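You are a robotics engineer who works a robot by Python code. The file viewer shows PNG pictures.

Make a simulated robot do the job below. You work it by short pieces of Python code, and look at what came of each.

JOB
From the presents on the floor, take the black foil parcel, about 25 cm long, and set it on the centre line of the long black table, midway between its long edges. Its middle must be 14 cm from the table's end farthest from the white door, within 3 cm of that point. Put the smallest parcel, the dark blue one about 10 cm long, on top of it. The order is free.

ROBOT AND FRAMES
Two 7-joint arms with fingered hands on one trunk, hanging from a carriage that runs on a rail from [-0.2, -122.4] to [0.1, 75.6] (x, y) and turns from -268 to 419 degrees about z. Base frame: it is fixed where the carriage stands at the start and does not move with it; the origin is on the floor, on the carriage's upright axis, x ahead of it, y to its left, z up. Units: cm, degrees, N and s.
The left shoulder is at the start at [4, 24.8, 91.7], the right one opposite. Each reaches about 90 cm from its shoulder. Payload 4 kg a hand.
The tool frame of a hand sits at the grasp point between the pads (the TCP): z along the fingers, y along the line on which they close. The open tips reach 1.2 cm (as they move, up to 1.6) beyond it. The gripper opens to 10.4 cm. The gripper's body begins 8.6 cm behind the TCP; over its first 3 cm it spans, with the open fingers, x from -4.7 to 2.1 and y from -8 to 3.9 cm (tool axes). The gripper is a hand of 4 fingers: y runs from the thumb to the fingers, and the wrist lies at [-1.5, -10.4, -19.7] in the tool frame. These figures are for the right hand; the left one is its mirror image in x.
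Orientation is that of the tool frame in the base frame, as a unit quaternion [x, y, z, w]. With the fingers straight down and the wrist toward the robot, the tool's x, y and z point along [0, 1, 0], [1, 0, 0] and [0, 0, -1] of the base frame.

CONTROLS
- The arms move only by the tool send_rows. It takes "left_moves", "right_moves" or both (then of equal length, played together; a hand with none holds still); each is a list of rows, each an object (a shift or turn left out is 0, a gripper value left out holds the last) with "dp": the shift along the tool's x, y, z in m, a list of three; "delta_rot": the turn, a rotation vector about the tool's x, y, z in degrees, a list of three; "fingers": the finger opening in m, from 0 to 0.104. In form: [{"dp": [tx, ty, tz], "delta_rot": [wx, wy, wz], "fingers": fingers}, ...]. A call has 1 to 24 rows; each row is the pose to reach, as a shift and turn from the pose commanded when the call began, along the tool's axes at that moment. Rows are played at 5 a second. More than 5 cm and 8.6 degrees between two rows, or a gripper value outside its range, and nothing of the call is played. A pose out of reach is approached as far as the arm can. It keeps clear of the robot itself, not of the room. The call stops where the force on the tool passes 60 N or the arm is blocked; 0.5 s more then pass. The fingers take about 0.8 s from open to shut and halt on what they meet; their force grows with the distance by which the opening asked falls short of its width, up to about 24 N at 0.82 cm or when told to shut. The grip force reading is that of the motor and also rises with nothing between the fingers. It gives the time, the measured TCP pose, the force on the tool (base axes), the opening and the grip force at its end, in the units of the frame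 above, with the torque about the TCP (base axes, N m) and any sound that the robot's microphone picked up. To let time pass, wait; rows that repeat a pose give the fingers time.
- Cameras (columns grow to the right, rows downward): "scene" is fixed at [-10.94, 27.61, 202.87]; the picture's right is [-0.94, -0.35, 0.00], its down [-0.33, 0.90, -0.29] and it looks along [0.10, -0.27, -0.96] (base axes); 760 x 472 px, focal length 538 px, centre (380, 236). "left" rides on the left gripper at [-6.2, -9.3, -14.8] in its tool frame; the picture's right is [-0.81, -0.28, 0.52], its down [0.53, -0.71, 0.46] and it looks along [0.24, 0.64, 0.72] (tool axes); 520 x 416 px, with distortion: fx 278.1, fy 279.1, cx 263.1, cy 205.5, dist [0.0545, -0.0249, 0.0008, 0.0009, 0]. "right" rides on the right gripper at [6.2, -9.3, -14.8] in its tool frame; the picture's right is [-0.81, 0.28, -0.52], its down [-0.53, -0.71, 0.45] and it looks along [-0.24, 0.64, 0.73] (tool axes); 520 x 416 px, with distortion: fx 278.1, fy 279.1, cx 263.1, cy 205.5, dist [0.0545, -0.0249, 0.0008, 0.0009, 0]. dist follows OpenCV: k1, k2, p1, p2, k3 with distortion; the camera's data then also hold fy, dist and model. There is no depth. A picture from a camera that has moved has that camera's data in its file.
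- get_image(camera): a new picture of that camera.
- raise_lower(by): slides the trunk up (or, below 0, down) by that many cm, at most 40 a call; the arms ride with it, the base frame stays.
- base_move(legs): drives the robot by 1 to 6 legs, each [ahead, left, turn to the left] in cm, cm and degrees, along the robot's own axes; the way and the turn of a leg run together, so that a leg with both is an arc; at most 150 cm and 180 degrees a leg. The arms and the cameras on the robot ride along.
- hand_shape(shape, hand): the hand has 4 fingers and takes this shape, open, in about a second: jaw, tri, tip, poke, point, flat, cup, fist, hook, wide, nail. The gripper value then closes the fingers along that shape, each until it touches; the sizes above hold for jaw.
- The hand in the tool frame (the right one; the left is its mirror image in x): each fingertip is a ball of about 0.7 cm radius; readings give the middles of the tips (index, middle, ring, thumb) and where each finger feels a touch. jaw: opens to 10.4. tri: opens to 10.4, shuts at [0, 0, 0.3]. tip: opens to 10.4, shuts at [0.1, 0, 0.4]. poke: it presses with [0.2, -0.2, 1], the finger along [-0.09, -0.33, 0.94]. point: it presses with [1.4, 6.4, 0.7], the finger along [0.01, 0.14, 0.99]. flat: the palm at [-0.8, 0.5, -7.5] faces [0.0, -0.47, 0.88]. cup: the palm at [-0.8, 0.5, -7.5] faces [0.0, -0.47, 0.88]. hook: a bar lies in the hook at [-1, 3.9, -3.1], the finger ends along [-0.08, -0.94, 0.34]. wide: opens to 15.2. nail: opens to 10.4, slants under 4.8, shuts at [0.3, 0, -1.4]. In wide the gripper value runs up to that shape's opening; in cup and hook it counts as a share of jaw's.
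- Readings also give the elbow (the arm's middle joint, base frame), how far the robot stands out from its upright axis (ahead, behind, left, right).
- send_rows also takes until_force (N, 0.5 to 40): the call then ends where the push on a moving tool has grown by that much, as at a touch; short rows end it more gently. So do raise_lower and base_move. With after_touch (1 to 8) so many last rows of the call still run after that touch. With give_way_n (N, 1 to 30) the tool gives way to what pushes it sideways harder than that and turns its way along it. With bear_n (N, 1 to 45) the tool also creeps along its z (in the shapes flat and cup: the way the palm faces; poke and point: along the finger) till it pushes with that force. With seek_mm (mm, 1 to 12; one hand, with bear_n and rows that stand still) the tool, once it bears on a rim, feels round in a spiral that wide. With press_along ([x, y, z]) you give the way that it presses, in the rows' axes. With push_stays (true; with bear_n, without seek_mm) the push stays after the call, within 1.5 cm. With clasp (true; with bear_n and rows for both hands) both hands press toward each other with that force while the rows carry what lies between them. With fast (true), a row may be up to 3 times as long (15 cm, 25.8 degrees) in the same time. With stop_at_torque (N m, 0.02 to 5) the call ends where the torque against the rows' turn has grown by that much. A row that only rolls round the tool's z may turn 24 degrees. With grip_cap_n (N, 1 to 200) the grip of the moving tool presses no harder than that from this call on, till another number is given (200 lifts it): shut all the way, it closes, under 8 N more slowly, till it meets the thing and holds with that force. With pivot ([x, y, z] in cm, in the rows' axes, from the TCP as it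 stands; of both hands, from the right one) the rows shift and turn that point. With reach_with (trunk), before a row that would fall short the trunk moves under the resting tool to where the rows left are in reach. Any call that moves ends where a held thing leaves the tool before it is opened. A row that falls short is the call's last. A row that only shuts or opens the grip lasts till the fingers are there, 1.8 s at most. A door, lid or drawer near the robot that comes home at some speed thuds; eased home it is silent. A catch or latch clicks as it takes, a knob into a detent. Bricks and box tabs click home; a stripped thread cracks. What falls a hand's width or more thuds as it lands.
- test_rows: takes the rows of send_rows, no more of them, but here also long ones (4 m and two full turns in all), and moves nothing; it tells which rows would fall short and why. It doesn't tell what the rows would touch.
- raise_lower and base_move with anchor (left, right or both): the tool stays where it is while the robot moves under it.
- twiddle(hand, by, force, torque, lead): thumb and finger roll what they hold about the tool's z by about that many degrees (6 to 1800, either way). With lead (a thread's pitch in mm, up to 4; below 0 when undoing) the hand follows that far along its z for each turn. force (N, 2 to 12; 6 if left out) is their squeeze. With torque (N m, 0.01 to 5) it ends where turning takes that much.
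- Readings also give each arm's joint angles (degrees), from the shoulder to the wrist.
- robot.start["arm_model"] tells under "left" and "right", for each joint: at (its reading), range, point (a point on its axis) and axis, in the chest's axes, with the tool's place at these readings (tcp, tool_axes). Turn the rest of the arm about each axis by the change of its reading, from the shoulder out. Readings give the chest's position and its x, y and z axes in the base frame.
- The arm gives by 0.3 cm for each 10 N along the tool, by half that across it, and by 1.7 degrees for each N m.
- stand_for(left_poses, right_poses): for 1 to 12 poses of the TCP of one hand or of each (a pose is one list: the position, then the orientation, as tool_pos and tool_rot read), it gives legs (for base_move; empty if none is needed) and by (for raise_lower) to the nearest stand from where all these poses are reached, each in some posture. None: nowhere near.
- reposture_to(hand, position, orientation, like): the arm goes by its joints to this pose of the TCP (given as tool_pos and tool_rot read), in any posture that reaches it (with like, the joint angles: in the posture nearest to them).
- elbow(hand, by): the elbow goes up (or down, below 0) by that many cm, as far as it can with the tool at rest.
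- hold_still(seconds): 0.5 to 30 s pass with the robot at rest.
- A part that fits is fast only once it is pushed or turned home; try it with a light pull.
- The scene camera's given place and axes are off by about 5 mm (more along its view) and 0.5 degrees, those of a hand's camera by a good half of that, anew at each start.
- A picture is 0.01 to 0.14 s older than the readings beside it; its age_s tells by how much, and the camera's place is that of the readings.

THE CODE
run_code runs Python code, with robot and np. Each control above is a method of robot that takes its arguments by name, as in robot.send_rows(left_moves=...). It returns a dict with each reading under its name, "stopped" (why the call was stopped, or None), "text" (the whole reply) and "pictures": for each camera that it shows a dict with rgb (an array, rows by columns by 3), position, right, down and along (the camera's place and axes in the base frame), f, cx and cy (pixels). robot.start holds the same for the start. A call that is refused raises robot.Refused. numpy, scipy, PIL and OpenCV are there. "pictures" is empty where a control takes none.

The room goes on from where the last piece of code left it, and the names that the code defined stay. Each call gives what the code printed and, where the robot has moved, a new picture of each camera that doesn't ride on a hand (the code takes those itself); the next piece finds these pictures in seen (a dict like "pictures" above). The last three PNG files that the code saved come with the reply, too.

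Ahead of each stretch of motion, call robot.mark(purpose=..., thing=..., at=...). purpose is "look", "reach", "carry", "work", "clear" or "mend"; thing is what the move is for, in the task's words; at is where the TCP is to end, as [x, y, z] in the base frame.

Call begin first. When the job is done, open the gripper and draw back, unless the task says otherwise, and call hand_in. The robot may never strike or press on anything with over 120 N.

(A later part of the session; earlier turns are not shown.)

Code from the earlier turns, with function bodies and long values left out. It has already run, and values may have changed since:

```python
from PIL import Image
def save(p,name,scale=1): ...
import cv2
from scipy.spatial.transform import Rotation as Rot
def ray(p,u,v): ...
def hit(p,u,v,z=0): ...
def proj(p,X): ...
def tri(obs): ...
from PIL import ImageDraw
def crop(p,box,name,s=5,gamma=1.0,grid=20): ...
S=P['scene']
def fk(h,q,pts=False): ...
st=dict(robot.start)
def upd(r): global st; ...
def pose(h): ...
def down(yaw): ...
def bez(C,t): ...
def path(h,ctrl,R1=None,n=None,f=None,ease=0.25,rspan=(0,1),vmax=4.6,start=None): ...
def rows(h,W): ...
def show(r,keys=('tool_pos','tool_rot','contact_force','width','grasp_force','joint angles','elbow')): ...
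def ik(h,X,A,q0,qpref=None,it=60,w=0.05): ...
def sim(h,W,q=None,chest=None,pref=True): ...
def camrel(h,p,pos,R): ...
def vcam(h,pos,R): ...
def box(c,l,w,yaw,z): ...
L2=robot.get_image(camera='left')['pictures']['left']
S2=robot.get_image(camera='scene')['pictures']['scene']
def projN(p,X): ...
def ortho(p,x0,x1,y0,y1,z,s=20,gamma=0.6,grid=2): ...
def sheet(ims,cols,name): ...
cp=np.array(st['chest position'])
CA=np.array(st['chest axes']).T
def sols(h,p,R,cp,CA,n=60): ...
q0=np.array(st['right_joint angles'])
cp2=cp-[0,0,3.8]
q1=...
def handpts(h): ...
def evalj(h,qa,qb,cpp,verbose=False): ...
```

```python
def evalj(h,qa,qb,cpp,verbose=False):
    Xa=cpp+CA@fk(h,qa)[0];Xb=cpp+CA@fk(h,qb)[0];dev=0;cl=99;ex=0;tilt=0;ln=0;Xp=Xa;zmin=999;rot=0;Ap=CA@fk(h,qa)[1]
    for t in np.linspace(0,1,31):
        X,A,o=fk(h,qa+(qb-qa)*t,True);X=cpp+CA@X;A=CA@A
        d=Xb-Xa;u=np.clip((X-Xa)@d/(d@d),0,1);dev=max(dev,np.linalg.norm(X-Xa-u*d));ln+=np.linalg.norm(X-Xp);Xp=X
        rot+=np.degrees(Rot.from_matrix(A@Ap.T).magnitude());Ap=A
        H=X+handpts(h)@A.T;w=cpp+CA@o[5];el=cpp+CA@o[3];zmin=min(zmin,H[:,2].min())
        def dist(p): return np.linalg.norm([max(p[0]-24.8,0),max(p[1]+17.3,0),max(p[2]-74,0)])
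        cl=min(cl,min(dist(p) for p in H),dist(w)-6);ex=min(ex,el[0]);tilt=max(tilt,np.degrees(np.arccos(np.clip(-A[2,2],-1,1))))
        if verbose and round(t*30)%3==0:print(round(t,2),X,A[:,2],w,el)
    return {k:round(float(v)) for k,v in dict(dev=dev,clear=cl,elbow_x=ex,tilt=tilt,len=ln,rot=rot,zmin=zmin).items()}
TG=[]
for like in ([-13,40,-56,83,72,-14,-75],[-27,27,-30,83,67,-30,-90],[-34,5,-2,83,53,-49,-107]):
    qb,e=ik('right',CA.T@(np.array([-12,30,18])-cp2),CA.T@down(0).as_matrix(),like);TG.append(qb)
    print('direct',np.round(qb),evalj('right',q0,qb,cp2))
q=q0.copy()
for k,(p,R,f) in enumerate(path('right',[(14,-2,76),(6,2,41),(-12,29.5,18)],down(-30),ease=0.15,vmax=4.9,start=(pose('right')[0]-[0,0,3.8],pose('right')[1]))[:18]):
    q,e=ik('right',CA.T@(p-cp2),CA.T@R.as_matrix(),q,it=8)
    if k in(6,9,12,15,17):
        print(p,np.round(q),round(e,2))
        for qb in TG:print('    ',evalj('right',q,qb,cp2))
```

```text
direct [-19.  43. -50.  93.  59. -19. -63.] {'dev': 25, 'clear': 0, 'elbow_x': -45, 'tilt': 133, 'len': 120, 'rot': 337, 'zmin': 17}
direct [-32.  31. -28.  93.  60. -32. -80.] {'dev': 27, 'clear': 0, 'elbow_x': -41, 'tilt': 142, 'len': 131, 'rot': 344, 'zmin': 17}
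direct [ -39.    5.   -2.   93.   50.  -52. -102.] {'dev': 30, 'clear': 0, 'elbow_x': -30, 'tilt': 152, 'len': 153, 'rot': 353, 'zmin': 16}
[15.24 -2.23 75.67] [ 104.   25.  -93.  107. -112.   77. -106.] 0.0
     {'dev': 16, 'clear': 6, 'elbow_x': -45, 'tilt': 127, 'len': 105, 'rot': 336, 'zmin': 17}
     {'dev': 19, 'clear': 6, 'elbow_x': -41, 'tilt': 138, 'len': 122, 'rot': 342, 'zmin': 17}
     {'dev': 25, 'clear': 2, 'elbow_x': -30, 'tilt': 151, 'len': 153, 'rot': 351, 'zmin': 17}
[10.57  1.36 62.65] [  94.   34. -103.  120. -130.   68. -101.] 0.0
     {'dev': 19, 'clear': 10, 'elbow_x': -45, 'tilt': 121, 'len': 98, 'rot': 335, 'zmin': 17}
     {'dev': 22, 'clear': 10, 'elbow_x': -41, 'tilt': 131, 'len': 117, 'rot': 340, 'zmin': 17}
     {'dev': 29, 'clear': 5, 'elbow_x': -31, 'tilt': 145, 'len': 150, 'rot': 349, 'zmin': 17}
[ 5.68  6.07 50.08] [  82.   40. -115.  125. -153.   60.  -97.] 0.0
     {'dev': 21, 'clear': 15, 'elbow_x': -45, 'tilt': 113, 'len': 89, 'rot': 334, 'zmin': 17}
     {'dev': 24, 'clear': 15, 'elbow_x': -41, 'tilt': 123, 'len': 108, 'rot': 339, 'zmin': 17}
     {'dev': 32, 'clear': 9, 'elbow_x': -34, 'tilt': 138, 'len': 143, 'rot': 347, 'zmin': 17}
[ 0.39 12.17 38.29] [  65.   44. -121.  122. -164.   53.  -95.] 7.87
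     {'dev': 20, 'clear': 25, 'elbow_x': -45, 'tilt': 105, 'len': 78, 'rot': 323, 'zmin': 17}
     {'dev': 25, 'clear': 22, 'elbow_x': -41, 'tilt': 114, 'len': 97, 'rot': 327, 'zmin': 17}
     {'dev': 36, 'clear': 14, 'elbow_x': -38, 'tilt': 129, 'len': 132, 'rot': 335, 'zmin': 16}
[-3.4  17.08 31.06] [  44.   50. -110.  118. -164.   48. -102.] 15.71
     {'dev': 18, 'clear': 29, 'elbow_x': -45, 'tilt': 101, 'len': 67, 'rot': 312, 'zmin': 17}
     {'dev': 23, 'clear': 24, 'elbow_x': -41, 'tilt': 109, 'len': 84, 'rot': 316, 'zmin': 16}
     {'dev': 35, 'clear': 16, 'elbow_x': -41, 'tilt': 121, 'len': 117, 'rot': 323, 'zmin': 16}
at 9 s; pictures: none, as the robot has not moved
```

```python
res=[]
TG=[]
for hz in (20,26):
  for like in ([-20,36,-42,90,60,-24,-70],[-30,25,-26,90,60,-34,-85]):
    qb,e=ik('right',CA.T@(np.array([-12,30,hz])-cp2),CA.T@down(0).as_matrix(),like);TG.append((hz,qb))
for M in [(14,2,80),(12,4,70),(16,6,66),(8,4,58),(14,8,52)]:
  for yaw in (-75,-120,-160):
    q=q0.copy();em=0
    for p,R,f in path('right',[M],down(yaw),n=6,start=(pose('right')[0]-[0,0,3.8],pose('right')[1])):
        q,e=ik('right',CA.T@(p-cp2),CA.T@R.as_matrix(),q,it=8);em=max(em,e)
    print(M,yaw,np.round(q),round(em,1))
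    if em<0.5:
        for hz,qb in TG:print('     ',hz,np.round(qb[:3]),evalj('right',q,qb,cp2))
```

```text
(14, 2, 80) -75 [ 110.   23.  -90.  111. -107.   89.  -92.] 0.0
      20 [-27.  41. -40.] {'dev': 18, 'clear': 10, 'elbow_x': -45, 'tilt': 135, 'len': 117, 'rot': 337, 'zmin': 19}
      20 [-36.  29. -23.] {'dev': 21, 'clear': 7, 'elbow_x': -41, 'tilt': 144, 'len': 133, 'rot': 344, 'zmin': 19}
      26 [-34.  45. -33.] {'dev': 19, 'clear': 12, 'elbow_x': -47, 'tilt': 136, 'len': 113, 'rot': 338, 'zmin': 25}
      26 [-42.  32. -19.] {'dev': 22, 'clear': 9, 'elbow_x': -43, 'tilt': 146, 'len': 129, 'rot': 345, 'zmin': 25}
(14, 2, 80) -120 [111.   9. -92.  96. -98. 112. -54.] 0.0
      20 [-27.  41. -40.] {'dev': 20, 'clear': 11, 'elbow_x': -45, 'tilt': 131, 'len': 122, 'rot': 325, 'zmin': 19}
      20 [-36.  29. -23.] {'dev': 23, 'clear': 8, 'elbow_x': -41, 'tilt': 142, 'len': 139, 'rot': 336, 'zmin': 19}
      26 [-34.  45. -33.] {'dev': 21, 'clear': 13, 'elbow_x': -47, 'tilt': 132, 'len': 118, 'rot': 325, 'zmin': 25}
      26 [-42.  32. -19.] {'dev': 24, 'clear': 10, 'elbow_x': -43, 'tilt': 143, 'len': 135, 'rot': 337, 'zmin': 25}
(14, 2, 80) -160 [ 120.   -3. -106.   77.  -71.  115.  -25.] 1.1
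(12, 4, 70) -75 [ 103.   25.  -99.  120. -118.   85.  -82.] 0.0
      20 [-27.  41. -40.] {'dev': 21, 'clear': 13, 'elbow_x': -45, 'tilt': 131, 'len': 115, 'rot': 334, 'zmin': 19}
      20 [-36.  29. -23.] {'dev': 24, 'clear': 11, 'elbow_x': -41, 'tilt': 140, 'len': 133, 'rot': 341, 'zmin': 19}
      26 [-34.  45. -33.] {'dev': 22, 'clear': 13, 'elbow_x': -47, 'tilt': 132, 'len': 113, 'rot': 335, 'zmin': 25}
      26 [-42.  32. -19.] {'dev': 26, 'clear': 13, 'elbow_x': -43, 'tilt': 142, 'len': 130, 'rot': 342, 'zmin': 25}
(12, 4, 70) -120 [ 102.   11.  -98.  106. -105.  109.  -44.] 0.0
      20 [-27.  41. -40.] {'dev': 24, 'clear': 14, 'elbow_x': -45, 'tilt': 127, 'len': 122, 'rot': 320, 'zmin': 19}
      20 [-36.  29. -23.] {'dev': 27, 'clear': 11, 'elbow_x': -41, 'tilt': 138, 'len': 140, 'rot': 332, 'zmin': 19}
      26 [-34.  45. -33.] {'dev': 25, 'clear': 14, 'elbow_x': -47, 'tilt': 128, 'len': 118, 'rot': 320, 'zmin': 25}
      26 [-42.  32. -19.] {'dev': 28, 'clear': 13, 'elbow_x': -43, 'tilt': 139, 'len': 136, 'rot': 332, 'zmin': 25}
(12, 4, 70) -160 [ 105.    2. -102.   89.  -83.  115.  -13.] 0.5
      20 [-27.  41. -40.] {'dev': 24, 'clear': 14, 'elbow_x': -45, 'tilt': 117, 'len': 120, 'rot': 299, 'zmin': 19}
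      20 [-36.  29. -23.] {'dev': 27, 'clear': 11, 'elbow_x': -41, 'tilt': 127, 'len': 138, 'rot': 314, 'zmin': 19}
      26 [-34.  45. -33.] {'dev': 25, 'clear': 16, 'elbow_x': -47, 'tilt': 117, 'len': 116, 'rot': 299, 'zmin': 25}
      26 [-42.  32. -19.] {'dev': 28, 'clear': 13, 'elbow_x': -43, 'tilt': 127, 'len': 134, 'rot': 314, 'zmin': 25}
(16, 6, 66) -75 [ 101.   16. -102.  116. -121.   84.  -76.] 0.0
      20 [-27.  41. -40.] {'dev': 22, 'clear': 15, 'elbow_x': -45, 'tilt': 130, 'len': 117, 'rot': 333, 'zmin': 19}
      20 [-36.  29. -23.] {'dev': 25, 'clear': 12, 'elbow_x': -41, 'tilt': 139, 'len': 135, 'rot': 341, 'zmin': 19}
      26 [-34.  45. -33.] {'dev': 23, 'clear': 15, 'elbow_x': -47, 'tilt': 132, 'len': 115, 'rot': 335, 'zmin': 25}
      26 [-42.  32. -19.] {'dev': 27, 'clear': 14, 'elbow_x': -43, 'tilt': 142, 'len': 133, 'rot': 342, 'zmin': 25}
(16, 6, 66) -120 [  99.    3. -100.  100. -107.  107.  -41.] 0.0
      20 [-27.  41. -40.] {'dev': 24, 'clear': 16, 'elbow_x': -45, 'tilt': 126, 'len': 122, 'rot': 318, 'zmin': 19}
      20 [-36.  29. -23.] {'dev': 27, 'clear': 12, 'elbow_x': -41, 'tilt': 136, 'len': 140, 'rot': 330, 'zmin': 19}
      26 [-34.  45. -33.] {'dev': 25, 'clear': 16, 'elbow_x': -47, 'tilt': 127, 'len': 119, 'rot': 319, 'zmin': 25}
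      26 [-42.  32. -19.] {'dev': 28, 'clear': 14, 'elbow_x': -43, 'tilt': 137, 'len': 138, 'rot': 331, 'zmin': 25}
(16, 6, 66) -160 [  99.   -5. -102.   82.  -86.  115.  -11.] 0.4
      20 [-27.  41. -40.] {'dev': 23, 'clear': 15, 'elbow_x': -45, 'tilt': 116, 'len': 119, 'rot': 298, 'zmin': 19}
      20 [-36.  29. -23.] {'dev': 27, 'clear': 12, 'elbow_x': -41, 'tilt': 125, 'len': 137, 'rot': 312, 'zmin': 19}
      26 [-34.  45. -33.] {'dev': 24, 'clear': 17, 'elbow_x': -47, 'tilt': 116, 'len': 116, 'rot': 298, 'zmin': 25}
      26 [-42.  32. -19.] {'dev': 28, 'clear': 14, 'elbow_x': -43, 'tilt': 126, 'len': 134, 'rot': 313, 'zmin': 25}
(8, 4, 58) -75 [  93.   30. -111.  124. -136.   79.  -76.] 0.0
      20 [-27.  41. -40.] {'dev': 25, 'clear': 13, 'elbow_x': -45, 'tilt': 123, 'len': 109, 'rot': 329, 'zmin': 19}
      20 [-36.  29. -23.] {'dev': 28, 'clear': 13, 'elbow_x': -41, 'tilt': 132, 'len': 127, 'rot': 336, 'zmin': 19}
      26 [-34.  45. -33.] {'dev': 27, 'clear': 13, 'elbow_x': -47, 'tilt': 125, 'len': 108, 'rot': 330, 'zmin': 25}
      26 [-42.  32. -19.] {'dev': 30, 'clear': 13, 'elbow_x': -43, 'tilt': 135, 'len': 126, 'rot': 337, 'zmin': 25}
(8, 4, 58) -120 [  91.   16. -107.  111. -118.  103.  -39.] 0.0
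      20 [-27.  41. -40.] {'dev': 29, 'clear': 14, 'elbow_x': -45, 'tilt': 120, 'len': 118, 'rot': 312, 'zmin': 19}
      20 [-36.  29. -23.] {'dev': 32, 'clear': 14, 'elbow_x': -41, 'tilt': 130, 'len': 136, 'rot': 324, 'zmin': 19}
      26 [-34.  45. -33.] {'dev': 30, 'clear': 14, 'elbow_x': -47, 'tilt': 121, 'len': 116, 'rot': 313, 'zmin': 25}
      26 [-42.  32. -19.] {'dev': 33, 'clear': 14, 'elbow_x': -43, 'tilt': 131, 'len': 134, 'rot': 325, 'zmin': 25}
(8, 4, 58) -160 [  86.    9. -102.   95. -101.  115.  -10.] 0.2
      20 [-27.  41. -40.] {'dev': 27, 'clear': 17, 'elbow_x': -45, 'tilt': 112, 'len': 113, 'rot': 292, 'zmin': 19}
      20 [-36.  29. -23.] {'dev': 30, 'clear': 14, 'elbow_x': -41, 'tilt': 121, 'len': 131, 'rot': 307, 'zmin': 19}
      26 [-34.  45. -33.] {'dev': 28, 'clear': 17, 'elbow_x': -47, 'tilt': 112, 'len': 111, 'rot': 292, 'zmin': 25}
      26 [-42.  32. -19.] {'dev': 32, 'clear': 16, 'elbow_x': -43, 'tilt': 122, 'len': 128, 'rot': 307, 'zmin': 25}
(14, 8, 52) -75 [  89.   14. -115.  115. -139.   80.  -66.] 0.0
      20 [-27.  41. -40.] {'dev': 27, 'clear': 17, 'elbow_x': -45, 'tilt': 122, 'len': 113, 'rot': 328, 'zmin': 19}
      20 [-36.  29. -23.] {'dev': 30, 'clear': 17, 'elbow_x': -41, 'tilt': 132, 'len': 132, 'rot': 336, 'zmin': 19}
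      26 [-34.  45. -33.] {'dev': 29, 'clear': 17, 'elbow_x': -47, 'tilt': 124, 'len': 113, 'rot': 330, 'zmin': 25}
      26 [-42.  32. -19.] {'dev': 32, 'clear': 17, 'elbow_x': -43, 'tilt': 135, 'len': 132, 'rot': 337, 'zmin': 25}
(14, 8, 52) -120 [  84.    2. -110.  100. -120.  102.  -34.] 0.0
      20 [-27.  41. -40.] {'dev': 29, 'clear': 18, 'elbow_x': -45, 'tilt': 118, 'len': 119, 'rot': 311, 'zmin': 19}
      20 [-36.  29. -23.] {'dev': 32, 'clear': 17, 'elbow_x': -41, 'tilt': 128, 'len': 137, 'rot': 322, 'zmin': 19}
      26 [-34.  45. -33.] {'dev': 30, 'clear': 18, 'elbow_x': -47, 'tilt': 119, 'len': 117, 'rot': 312, 'zmin': 25}
      26 [-42.  32. -19.] {'dev': 34, 'clear': 18, 'elbow_x': -43, 'tilt': 129, 'len': 136, 'rot': 323, 'zmin': 25}
(14, 8, 52) -160 [  78.   -3. -103.   83. -106.  113.   -8.] 0.0
      20 [-27.  41. -40.] {'dev': 26, 'clear': 20, 'elbow_x': -45, 'tilt': 109, 'len': 112, 'rot': 290, 'zmin': 19}
      20 [-36.  29. -23.] {'dev': 29, 'clear': 17, 'elbow_x': -41, 'tilt': 118, 'len': 129, 'rot': 304, 'zmin': 19}
      26 [-34.  45. -33.] {'dev': 27, 'clear': 21, 'elbow_x': -47, 'tilt': 109, 'len': 110, 'rot': 290, 'zmin': 25}
      26 [-42.  32. -19.] {'dev': 31, 'clear': 18, 'elbow_x': -43, 'tilt': 119, 'len': 128, 'rot': 305, 'zmin': 25}
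at 9 s; pictures: none, as the robot has not moved
```

```python
robot.mark(purpose='reach',thing='black foil parcel',at=[28.0,33.7,3.8])
show(upd(robot.raise_lower(by=-3.8)))
WR=path('right',[(18,0,90),(15,2,82)],down(-75),n=7,ease=0.3)
WL=path('left',[(28.2,33.9,19),(28.0,33.7,13)],down(-90),n=7,ease=0.3)
t=robot.test_rows(left_moves=rows('left',WL),right_moves=rows('right',WR));print(t['text'])
if 'fall short' not in t['text']:
    show(upd(robot.send_rows(left_moves=rows('left',WL),right_moves=rows('right',WR))))
    L3=robot.get_image(camera='left')['pictures']['left'];save(L3,'a.png',2)
    R3=robot.get_image(camera='right')['pictures']['right'];save(R3,'b.png',2)
    sheet([ortho(p,11,46,25,43,z) for p in (L2,L3) for z in (4,7)],2,'c.png')
```

```text
t 10.1 stopped None chest [0.04, 47.45, 88.1] [0.253, -0.9675, 0.0002] out [66.7, 25.3, 37.5, 30.7] [-0.1, 76.2]
  left {'tool_pos': [29.92, 36.13, 22.02], 'tool_rot': [1.0, -0.002, 0.001, -0.002], 'contact_force': [0.0, -0.1, 0.5], 'width': 10.35, 'grasp_force': 0.0, 'joint angles': [-48.7, 12.3, -0.8, 103.3, 28.7, -18.9, -27.1], 'elbow': [26.28, 72.64, 64.57]}
  right {'tool_pos': [23.96, -7.4, 98.3], 'tool_rot': [0.992, 0.128, 0.0, 0.001], 'contact_force': [0.6, -0.5, 0.1], 'width': 10.37, 'grasp_force': 0.1, 'joint angles': [120.3, -2.9, -83.8, 54.9, -99.2, 91.5, -122.7], 'elbow': [-11.39, 11.57, 104.34]}
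every row is in reach
left fingertips at the last pose, as now bent (base frame): [[27.3, 27.9, 12.8], [29.0, 27.8, 12.7], [30.7, 27.7, 13.1], [28.0, 39.6, 12.9]]
right fingertips at the last pose, as now bent (base frame): [[17.1, -3.3, 81.7], [15.4, -3.9, 81.6], [13.8, -4.3, 82.0], [13.5, 7.8, 81.8]]
t 12.0 stopped None chest [0.02, 47.48, 88.1] [0.253, -0.9675, 0.0] out [55.2, 19.4, 36.9, 39.2] [-0.1, 76.2]
  left {'tool_pos': [28.0, 33.79, 13.07], 'tool_rot': [1.0, -0.002, 0.001, -0.002], 'contact_force': [-0.5, 0.9, 0.3], 'width': 10.35, 'grasp_force': 0.0, 'joint angles': [-34.4, 11.4, -8.7, 80.1, 29.7, -8.5, -28.0], 'elbow': [27.11, 66.42, 60.11]}
  right {'tool_pos': [14.75, 2.2, 81.94], 'tool_rot': [0.992, 0.128, 0.0, 0.001], 'contact_force': [0.7, 1.1, -1.3], 'width': 10.37, 'grasp_force': 0.1, 'joint angles': [111.5, 21.1, -89.2, 108.8, -105.2, 90.1, -92.4], 'elbow': [-24.24, 6.75, 99.47]}
at 12 s; pictures: scene, a.png, b.png, c.png
```

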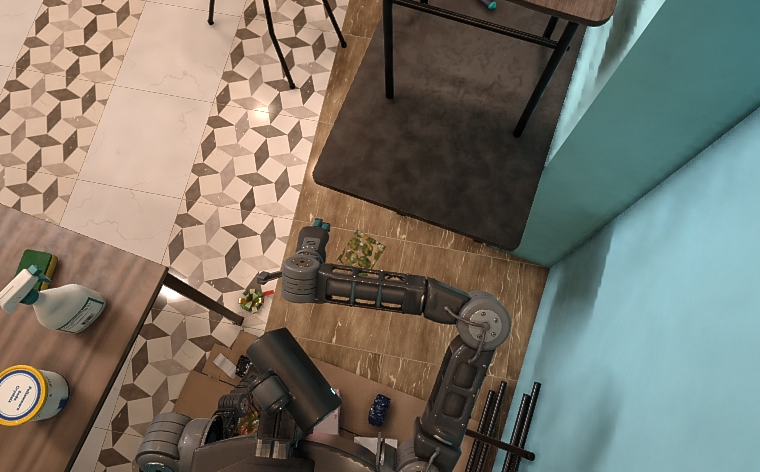

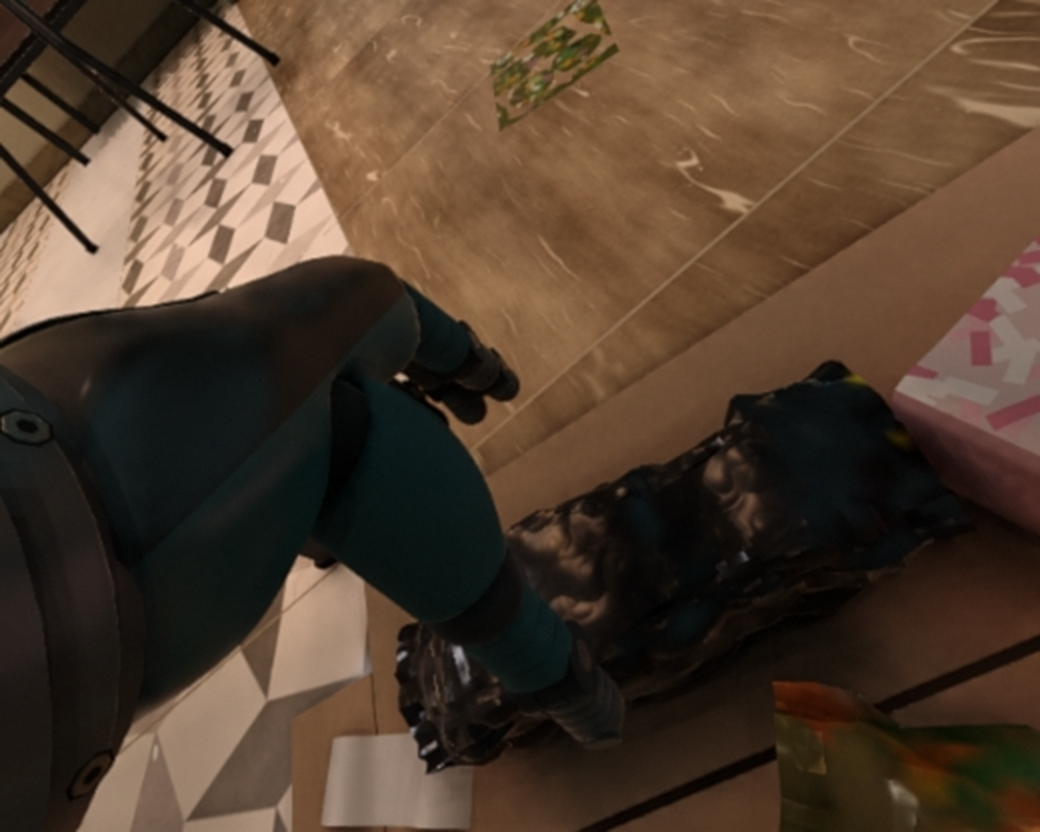

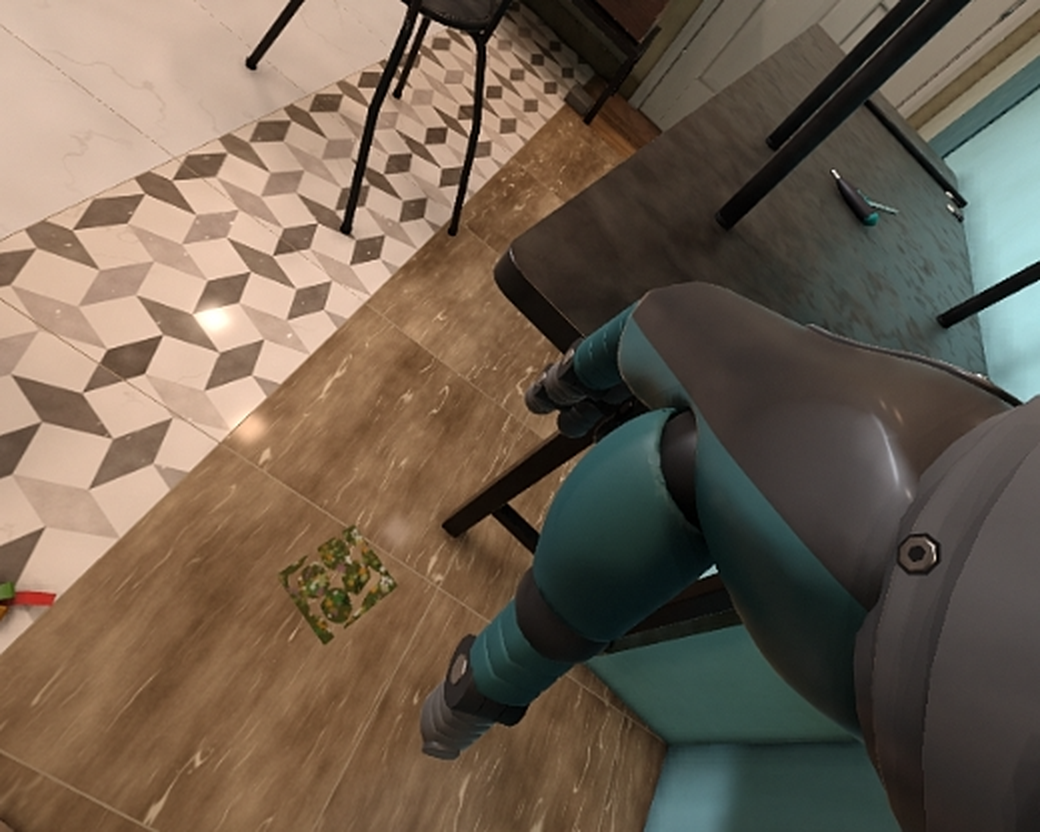

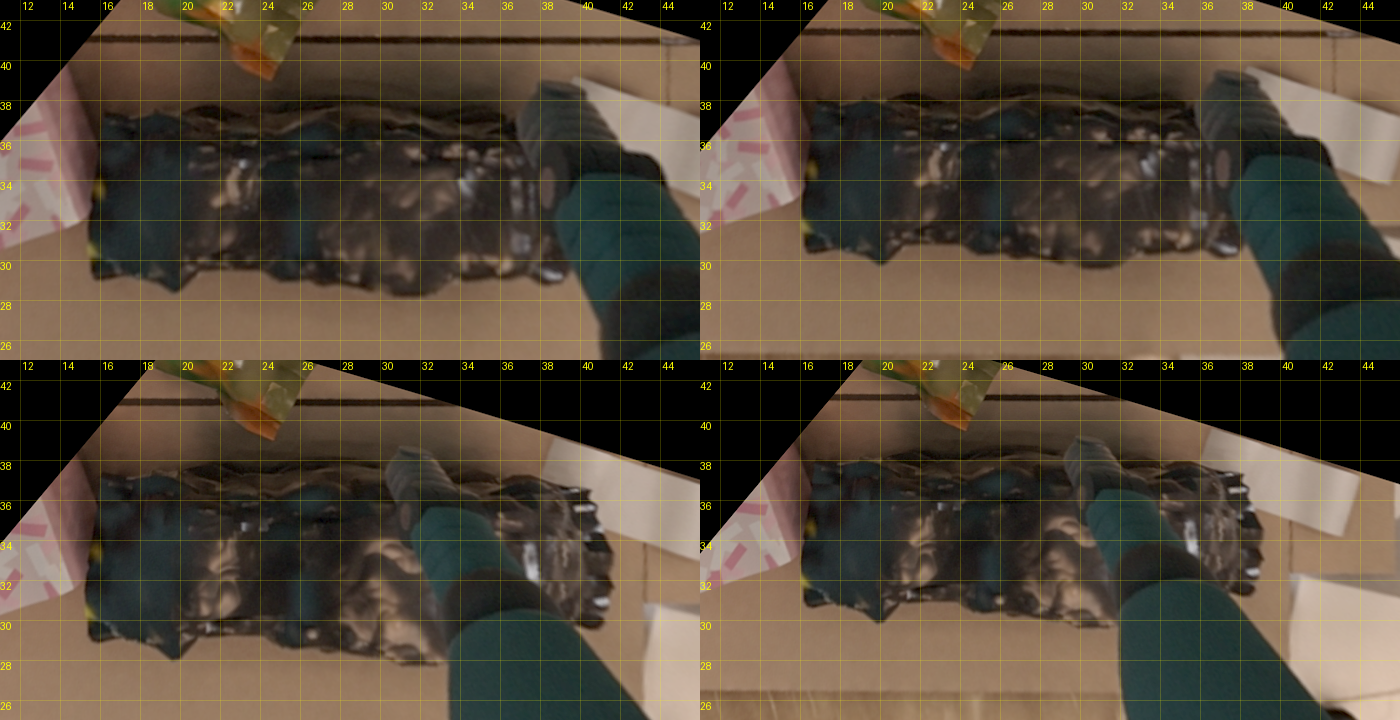

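```python
cp=np.array(st['chest position']);CA=np.array(st['chest axes']).T
q0=np.array(st['right_joint angles'])
for hz in (15,18):
  for like in ([-15,36,-46,85,62,-22,-72],[-22,30,-34,85,62,-28,-82],[-28,22,-24,85,60,-35,-90]):
    qb,e=ik('right',CA.T@(np.array([-12.5,30,hz])-cp),CA.T@down(0).as_matrix(),like)
    print(hz,np.round(qb),evalj('right',q0,qb,cp))
qb,e=ik('right',CA.T@(np.array([-12.5,30,17])-cp),CA.T@down(0).as_matrix(),[-22,30,-34,85,62,-28,-82])
print(qb,evalj('right',q0,qb,cp,True))
W=[(np.array([-12,31,z]),down(0),None) for z in (14,10,6,2.5)]
qg=sim('right',W,q=qb,pref=False)
```

```text
15 [-18.  39. -49.  85.  71. -18. -78.] {'dev': 22, 'clear': 7, 'elbow_x': -43, 'tilt': 136, 'len': 122, 'rot': 338, 'zmin': 14}
15 [-26.  32. -35.  85.  68. -26. -86.] {'dev': 23, 'clear': 5, 'elbow_x': -41, 'tilt': 142, 'len': 132, 'rot': 342, 'zmin': 14}
15 [-31.  24. -23.  85.  64. -34. -93.] {'dev': 25, 'clear': 3, 'elbow_x': -38, 'tilt': 147, 'len': 143, 'rot': 346, 'zmin': 14}
18 [-22.  42. -45.  93.  62. -21. -69.] {'dev': 20, 'clear': 9, 'elbow_x': -44, 'tilt': 135, 'len': 118, 'rot': 337, 'zmin': 17}
18 [-30.  35. -33.  93.  62. -28. -78.] {'dev': 22, 'clear': 6, 'elbow_x': -42, 'tilt': 141, 'len': 128, 'rot': 342, 'zmin': 17}
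18 [-35.  26. -22.  93.  60. -36. -86.] {'dev': 23, 'clear': 4, 'elbow_x': -39, 'tilt': 147, 'len': 139, 'rot': 346, 'zmin': 17}
0.0 [14.83  2.15 82.  ] [ 0.  0. -1.] [ 10.74  11.87 101.73] [-24.13   6.87  99.64]
0.1 [18.54 10.38 76.4 ] [ 0.16  0.53 -0.83] [10.45  8.24 97.15] [-24.39   5.07  92.52]
0.2 [21.67 16.75 76.78] [ 0.32  0.86 -0.39] [ 9.62  4.99 91.52] [-25.11   4.93  85.24]
0.3 [23.93 17.68 80.16] [0.47 0.87 0.17] [ 8.17  2.49 84.83] [-26.27   6.43  78.24]
0.4 [24.74 12.43 81.96] [0.58 0.52 0.62] [ 6.02  1.12 77.23] [-27.86   9.46  71.91]
0.5 [23.38  3.55 78.18] [ 0.62 -0.04  0.78] [ 3.09  1.26 69.02] [-29.8   13.8   66.59]
0.6 [19.34 -4.27 67.45] [ 0.58 -0.58  0.58] [-0.64  3.16 60.66] [-32.03  19.18  62.58]
0.7 [12.68 -6.46 51.71] [ 0.44 -0.89  0.11] [-5.19  6.96 52.66] [-34.45  25.25  60.08]
0.8 [ 4.25 -0.58 35.22] [ 0.26 -0.86 -0.44] [-10.5   12.63  45.64] [-36.96  31.63  59.21]
0.9 [-4.62 12.67 22.63] [ 0.09 -0.51 -0.85] [-16.47  19.95  40.16] [-39.46  37.94  59.98]
1.0 [-12.5  30.   17. ] [ 0.  0. -1.] [-22.95  28.5   36.73] [-41.84  43.8   62.31]
[-28.42  33.72 -33.29  90.18  63.87 -27.54 -80.73] {'dev': 22, 'clear': 6, 'elbow_x': -42, 'tilt': 141, 'len': 130, 'rot': 342, 'zmin': 16}
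[-12  31  14] [-26.  31. -36.  82.  69. -25. -88.] 0.0 elbow [-40.03  43.41  60.99]
[-12  31  10] [ -21.   26.  -38.   70.   82.  -23. -102.] 0.0 elbow [-37.25  42.1   59.18]
[-12  31   6] [ -16.   19.  -35.   55.   93.  -26. -121.] 0.0 elbow [-33.06  41.09  57.33]
[-12.   31.    2.5] [  -9.   10.  -28.   35.  102.  -30. -141.] 0.0 elbow [-27.74  38.71  55.89]
at 12 s; pictures: none, as the robot has not moved
```

```python
qb,e=ik('right',CA.T@(np.array([-12.3,30,18.5])-cp),CA.T@down(0).as_matrix(),[-19,43,-49,93,61,-19,-65])
print(qb,e,evalj('right',q0,qb,cp))
robot.mark(purpose='reach',thing='dark blue parcel',at=[-12,31,2.5])
try:
    r=upd(robot.reposture_to(hand='right',position=[-12.3,30,18.5],orientation=[float(x) for x in down(0).as_quat()],like=[float(x) for x in qb]));show(r)
    R4=robot.get_image(camera='right')['pictures']['right'];save(R4,'a.png',2)
    sheet([ortho(p,-24,0,20,42,z,s=25) for p in (R4,S2) for z in (2,4)],2,'b.png')
except robot.Refused as ex: print('refused',ex)
```

```text
[-20.5   43.52 -48.29  94.01  59.22 -19.31 -63.6 ] 7.501720913490333e-14 {'dev': 19, 'clear': 10, 'elbow_x': -45, 'tilt': 133, 'len': 114, 'rot': 336, 'zmin': 17}
t 17.3 stopped None chest [-0.0, 47.5, 87.86] [0.253, -0.9675, 0.0001] out [28.2, 19.5, 36.8, 54.3] [-0.1, 76.2]
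  left {'tool_pos': [28.01, 33.76, 13.08], 'tool_rot': [1.0, -0.003, 0.001, -0.001], 'contact_force': [-0.5, 0.6, 0.4], 'width': 10.35, 'grasp_force': 0.0, 'joint angles': [-34.8, 11.3, -8.3, 80.9, 29.5, -9.0, -28.0], 'elbow': [26.83, 66.55, 60.15]}
  right {'tool_pos': [-12.54, 29.96, 18.6], 'tool_rot': [0.707, 0.707, -0.001, 0.001], 'contact_force': [0.1, -0.5, 0.0], 'width': 10.35, 'grasp_force': 0.0, 'joint angles': [-19.1, 44.9, -50.8, 94.6, 57.5, -17.9, -60.4], 'elbow': [-44.98, 37.88, 64.29]}
at 17 s; pictures: scene, a.png, b.png
```

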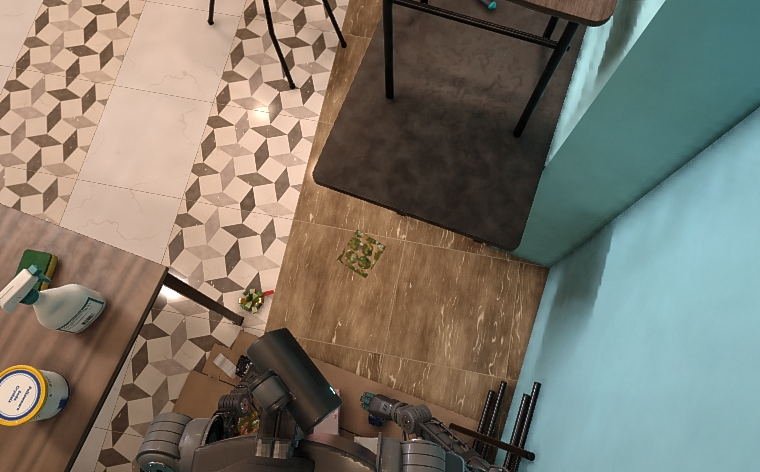

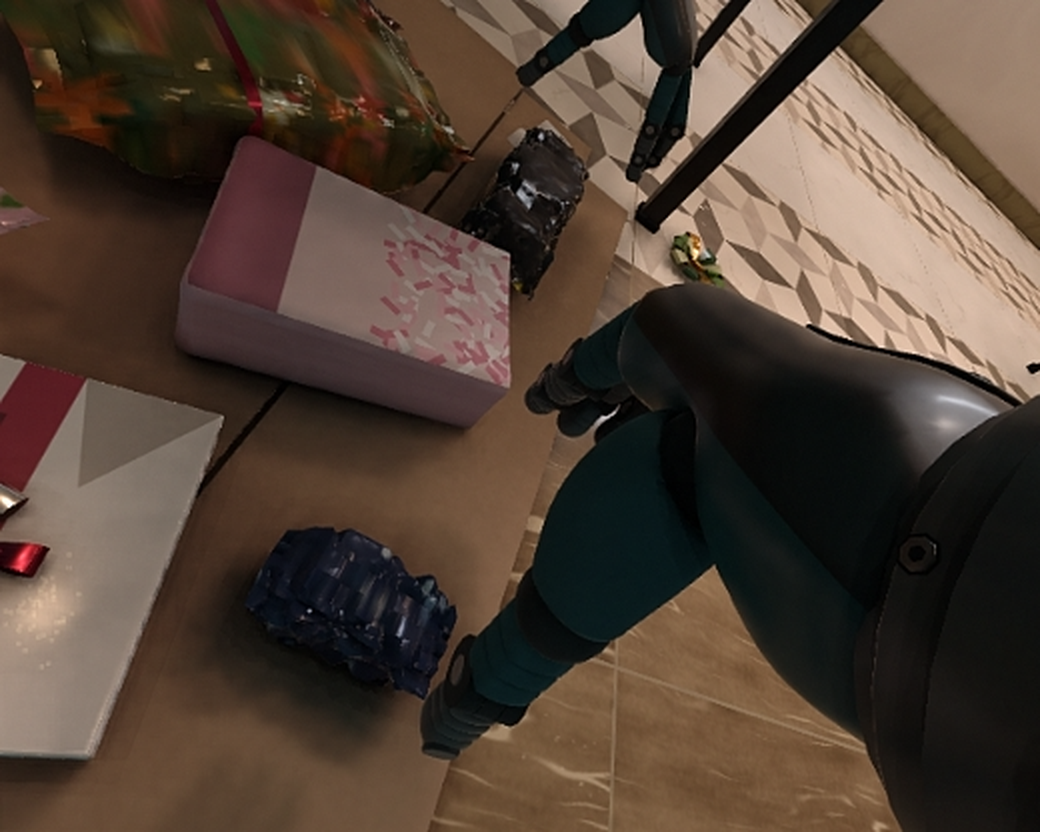

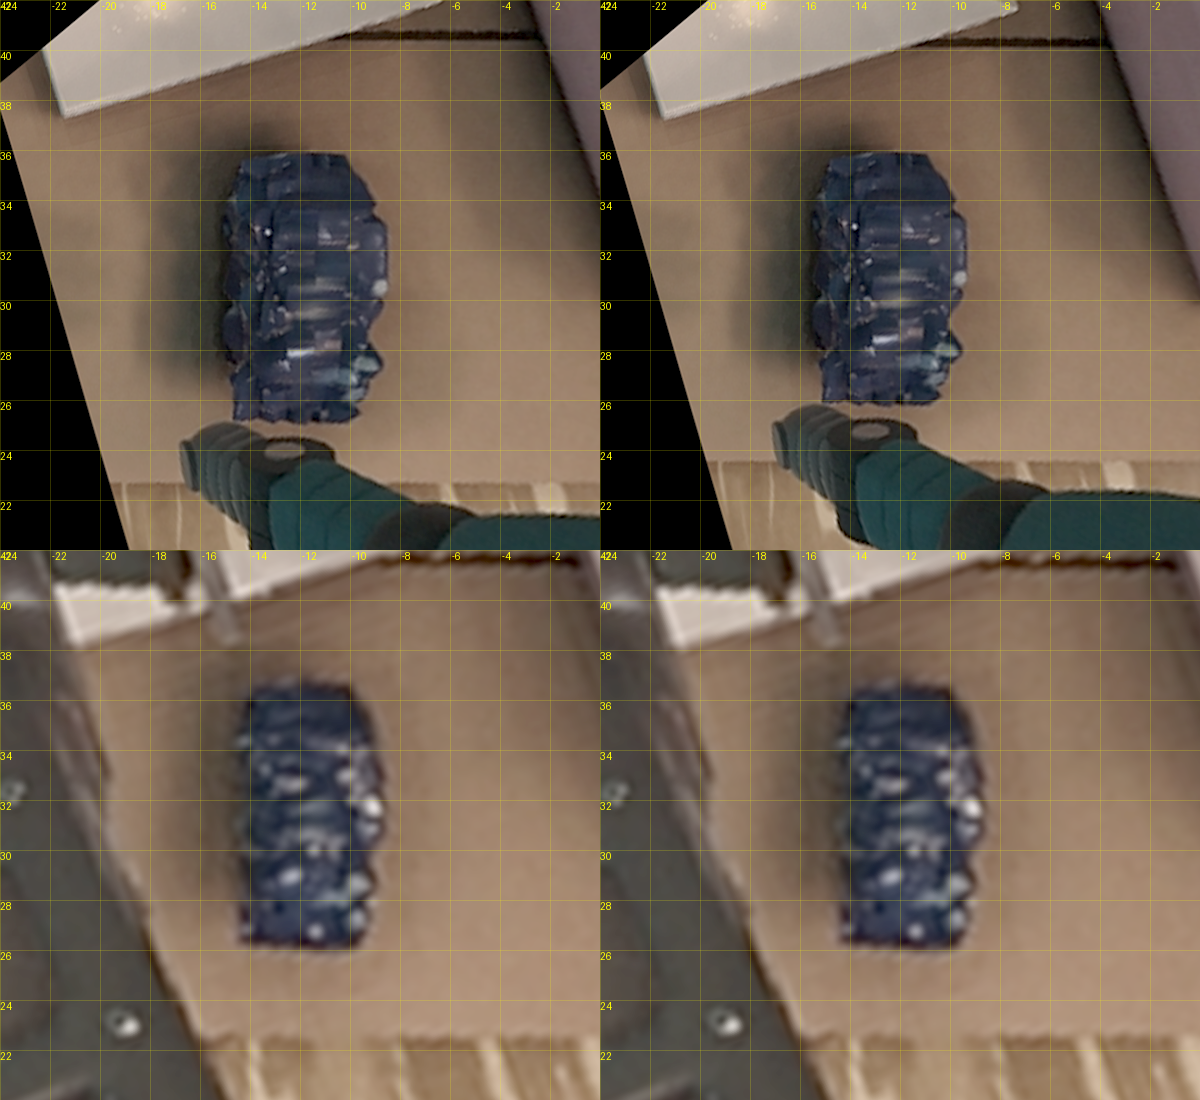

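```python
def side(p,x,y0,y1,z0,z1,s=40,gamma=0.6,axis=0):
    ys=np.arange(y0,y1,1/s);zs=np.arange(z1,z0,-1/s);Y,Z=np.meshgrid(ys,zs)
    X=np.stack([np.full_like(Y,x),Y,Z],-1) if axis==0 else np.stack([Y,np.full_like(Y,x),Z],-1)
    u,v=projN(p,X)
    a=cv2.remap(p['rgb'],u.astype(np.float32),v.astype(np.float32),cv2.INTER_CUBIC)
    im=Image.fromarray(((a/255.)**gamma*255).astype(np.uint8));d=ImageDraw.Draw(im,'RGBA')
    for y in range(int(np.ceil(y0)),int(y1)+1): d.line([(y-y0)*s,0,(y-y0)*s,im.height],fill=(255,255,0,40));d.text(((y-y0)*s+2,0),str(y),fill='yellow')
    for z in range(int(np.ceil(z0)),int(z1)+1): d.line([0,(z1-z)*s,im.width,(z1-z)*s],fill=(255,255,0,40));d.text((0,(z1-z)*s),str(z),fill='yellow')
    return im
side(R4,28,23,45,-2,23).save('a.png')
print('white',tri([(R4,111.5,208),(S,354,437)]),tri([(R4,46,379),(S,397,440)]))
crop(R4,(110,250,250,360),'b.png',8,0.55)
print('blue corners',tri([(R4,143,264.5),(S2,368.5,423)]),tri([(R4,212,349),(S2,390.5,398.5)]))
```

```text
white (array([-6.73, 42.29,  2.55]), [array([-4.2, -1.5]), array([ 0.2, -1.4])]) (array([-21.29,  37.69,   5.95]), [array([-5.6, -6.5]), array([ 1.1, -1.4])])
blue corners (array([-10.01,  36.26,   1.54]), [array([-3.1, -2.3]), array([ 0.5, -1.1])]) (array([-14.69,  25.97,   3.6 ]), [array([-0.6, -4.2]), array([ 1. , -0.3])])
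at 17 s; pictures: a.png, b.png
```

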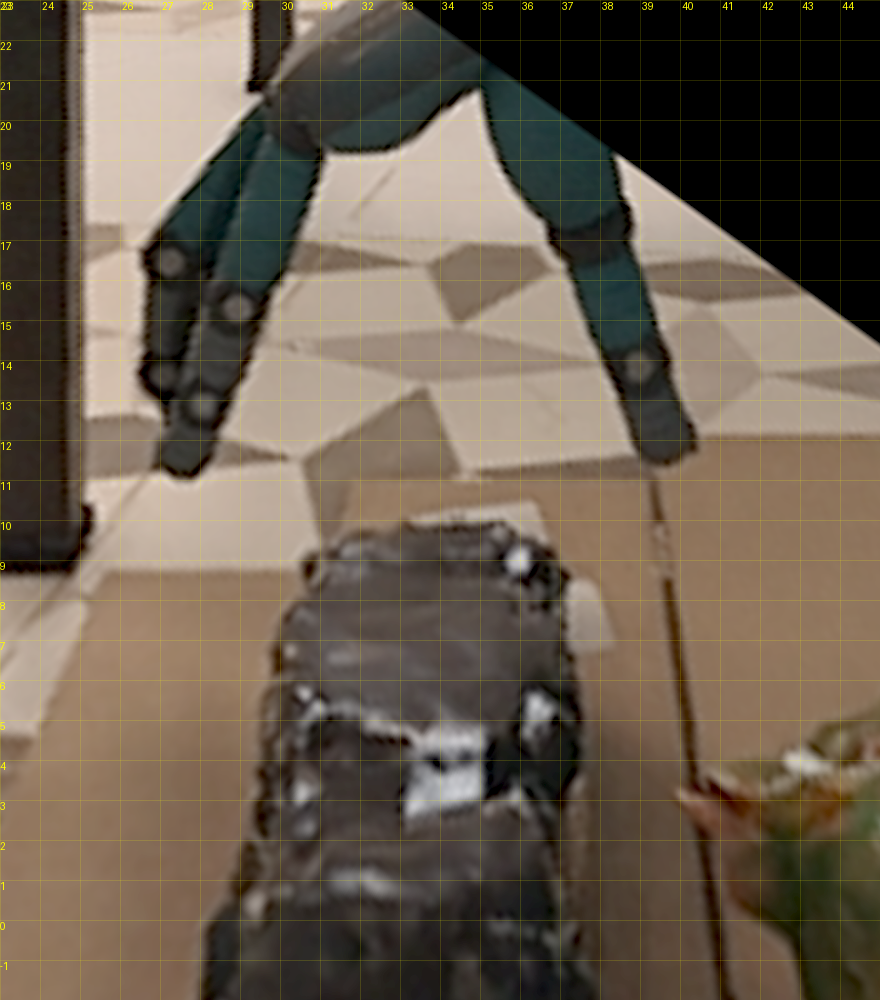

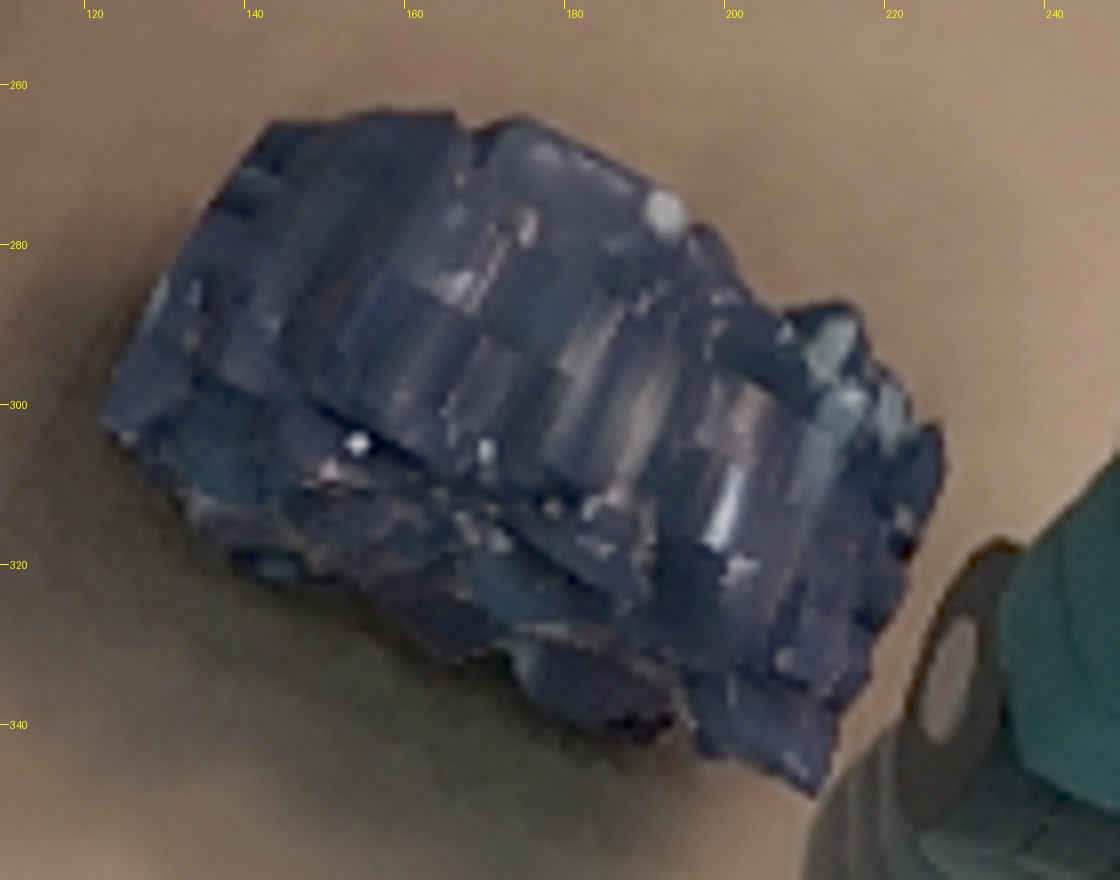

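```python
robot.mark(purpose='reach',thing='black foil parcel and dark blue parcel',at=[28.0,33.7,4.3])
WL=path('left',[(28.0,33.65,4.3)],down(-90),n=9,ease=0.4)
WR=path('right',[(-12.1,31.0,12),(-12.1,31.0,2.7)],down(0),n=9,ease=0.4,f=8.6)
t=robot.test_rows(left_moves=rows('left',WL),right_moves=rows('right',WR));print(t['text'])
if 'fall short' not in t['text']:
    show(upd(robot.send_rows(left_moves=rows('left',WL),right_moves=rows('right',WR))))
    print([l for l in st['text'].split('\n') if 'touch' in l or 'sound' in l])
    L5=robot.get_image(camera='left')['pictures']['left'];save(L5,'a.png',2)
    R5=robot.get_image(camera='right')['pictures']['right'];save(R5,'b.png',2)
```

```text
every row is in reach
left fingertips at the last pose, as now bent (base frame): [[27.4, 27.7, 4.1], [29.1, 27.6, 3.9], [30.8, 27.5, 4.3], [27.9, 39.4, 4.1]]
right fingertips at the last pose, as now bent (base frame): [[-6.1, 31.7, 2.3], [-6.0, 30.0, 2.2], [-6.0, 28.3, 2.6], [-17.8, 31.1, 2.4]]
t 19.6 stopped None chest [-0.01, 47.38, 87.95] [0.253, -0.9675, -0.0001] out [28.4, 10.0, 39.3, 37.8] [-0.1, 76.2]
  left {'tool_pos': [27.81, 33.47, 4.24], 'tool_rot': [1.0, 0.002, -0.002, 0.0], 'contact_force': [0.0, -0.7, 0.2], 'width': 10.35, 'grasp_force': 0.0, 'joint angles': [-15.3, 15.6, -29.8, 47.7, 36.6, 10.6, -17.9], 'elbow': [30.51, 57.34, 56.74]}
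  right {'tool_pos': [-11.71, 31.15, 2.62], 'tool_rot': [0.707, 0.707, 0.002, -0.002], 'contact_force': [-0.9, 0.3, -0.5], 'width': 8.66, 'grasp_force': 0.1, 'joint angles': [-8.1, 13.1, -38.2, 36.4, 111.7, -27.1, -140.7], 'elbow': [-28.97, 38.11, 55.99]}
['right_touch: [-, -, -, [-0.18, -4.61, -1.2]]']
at 20 s; pictures: scene, a.png, b.png
```

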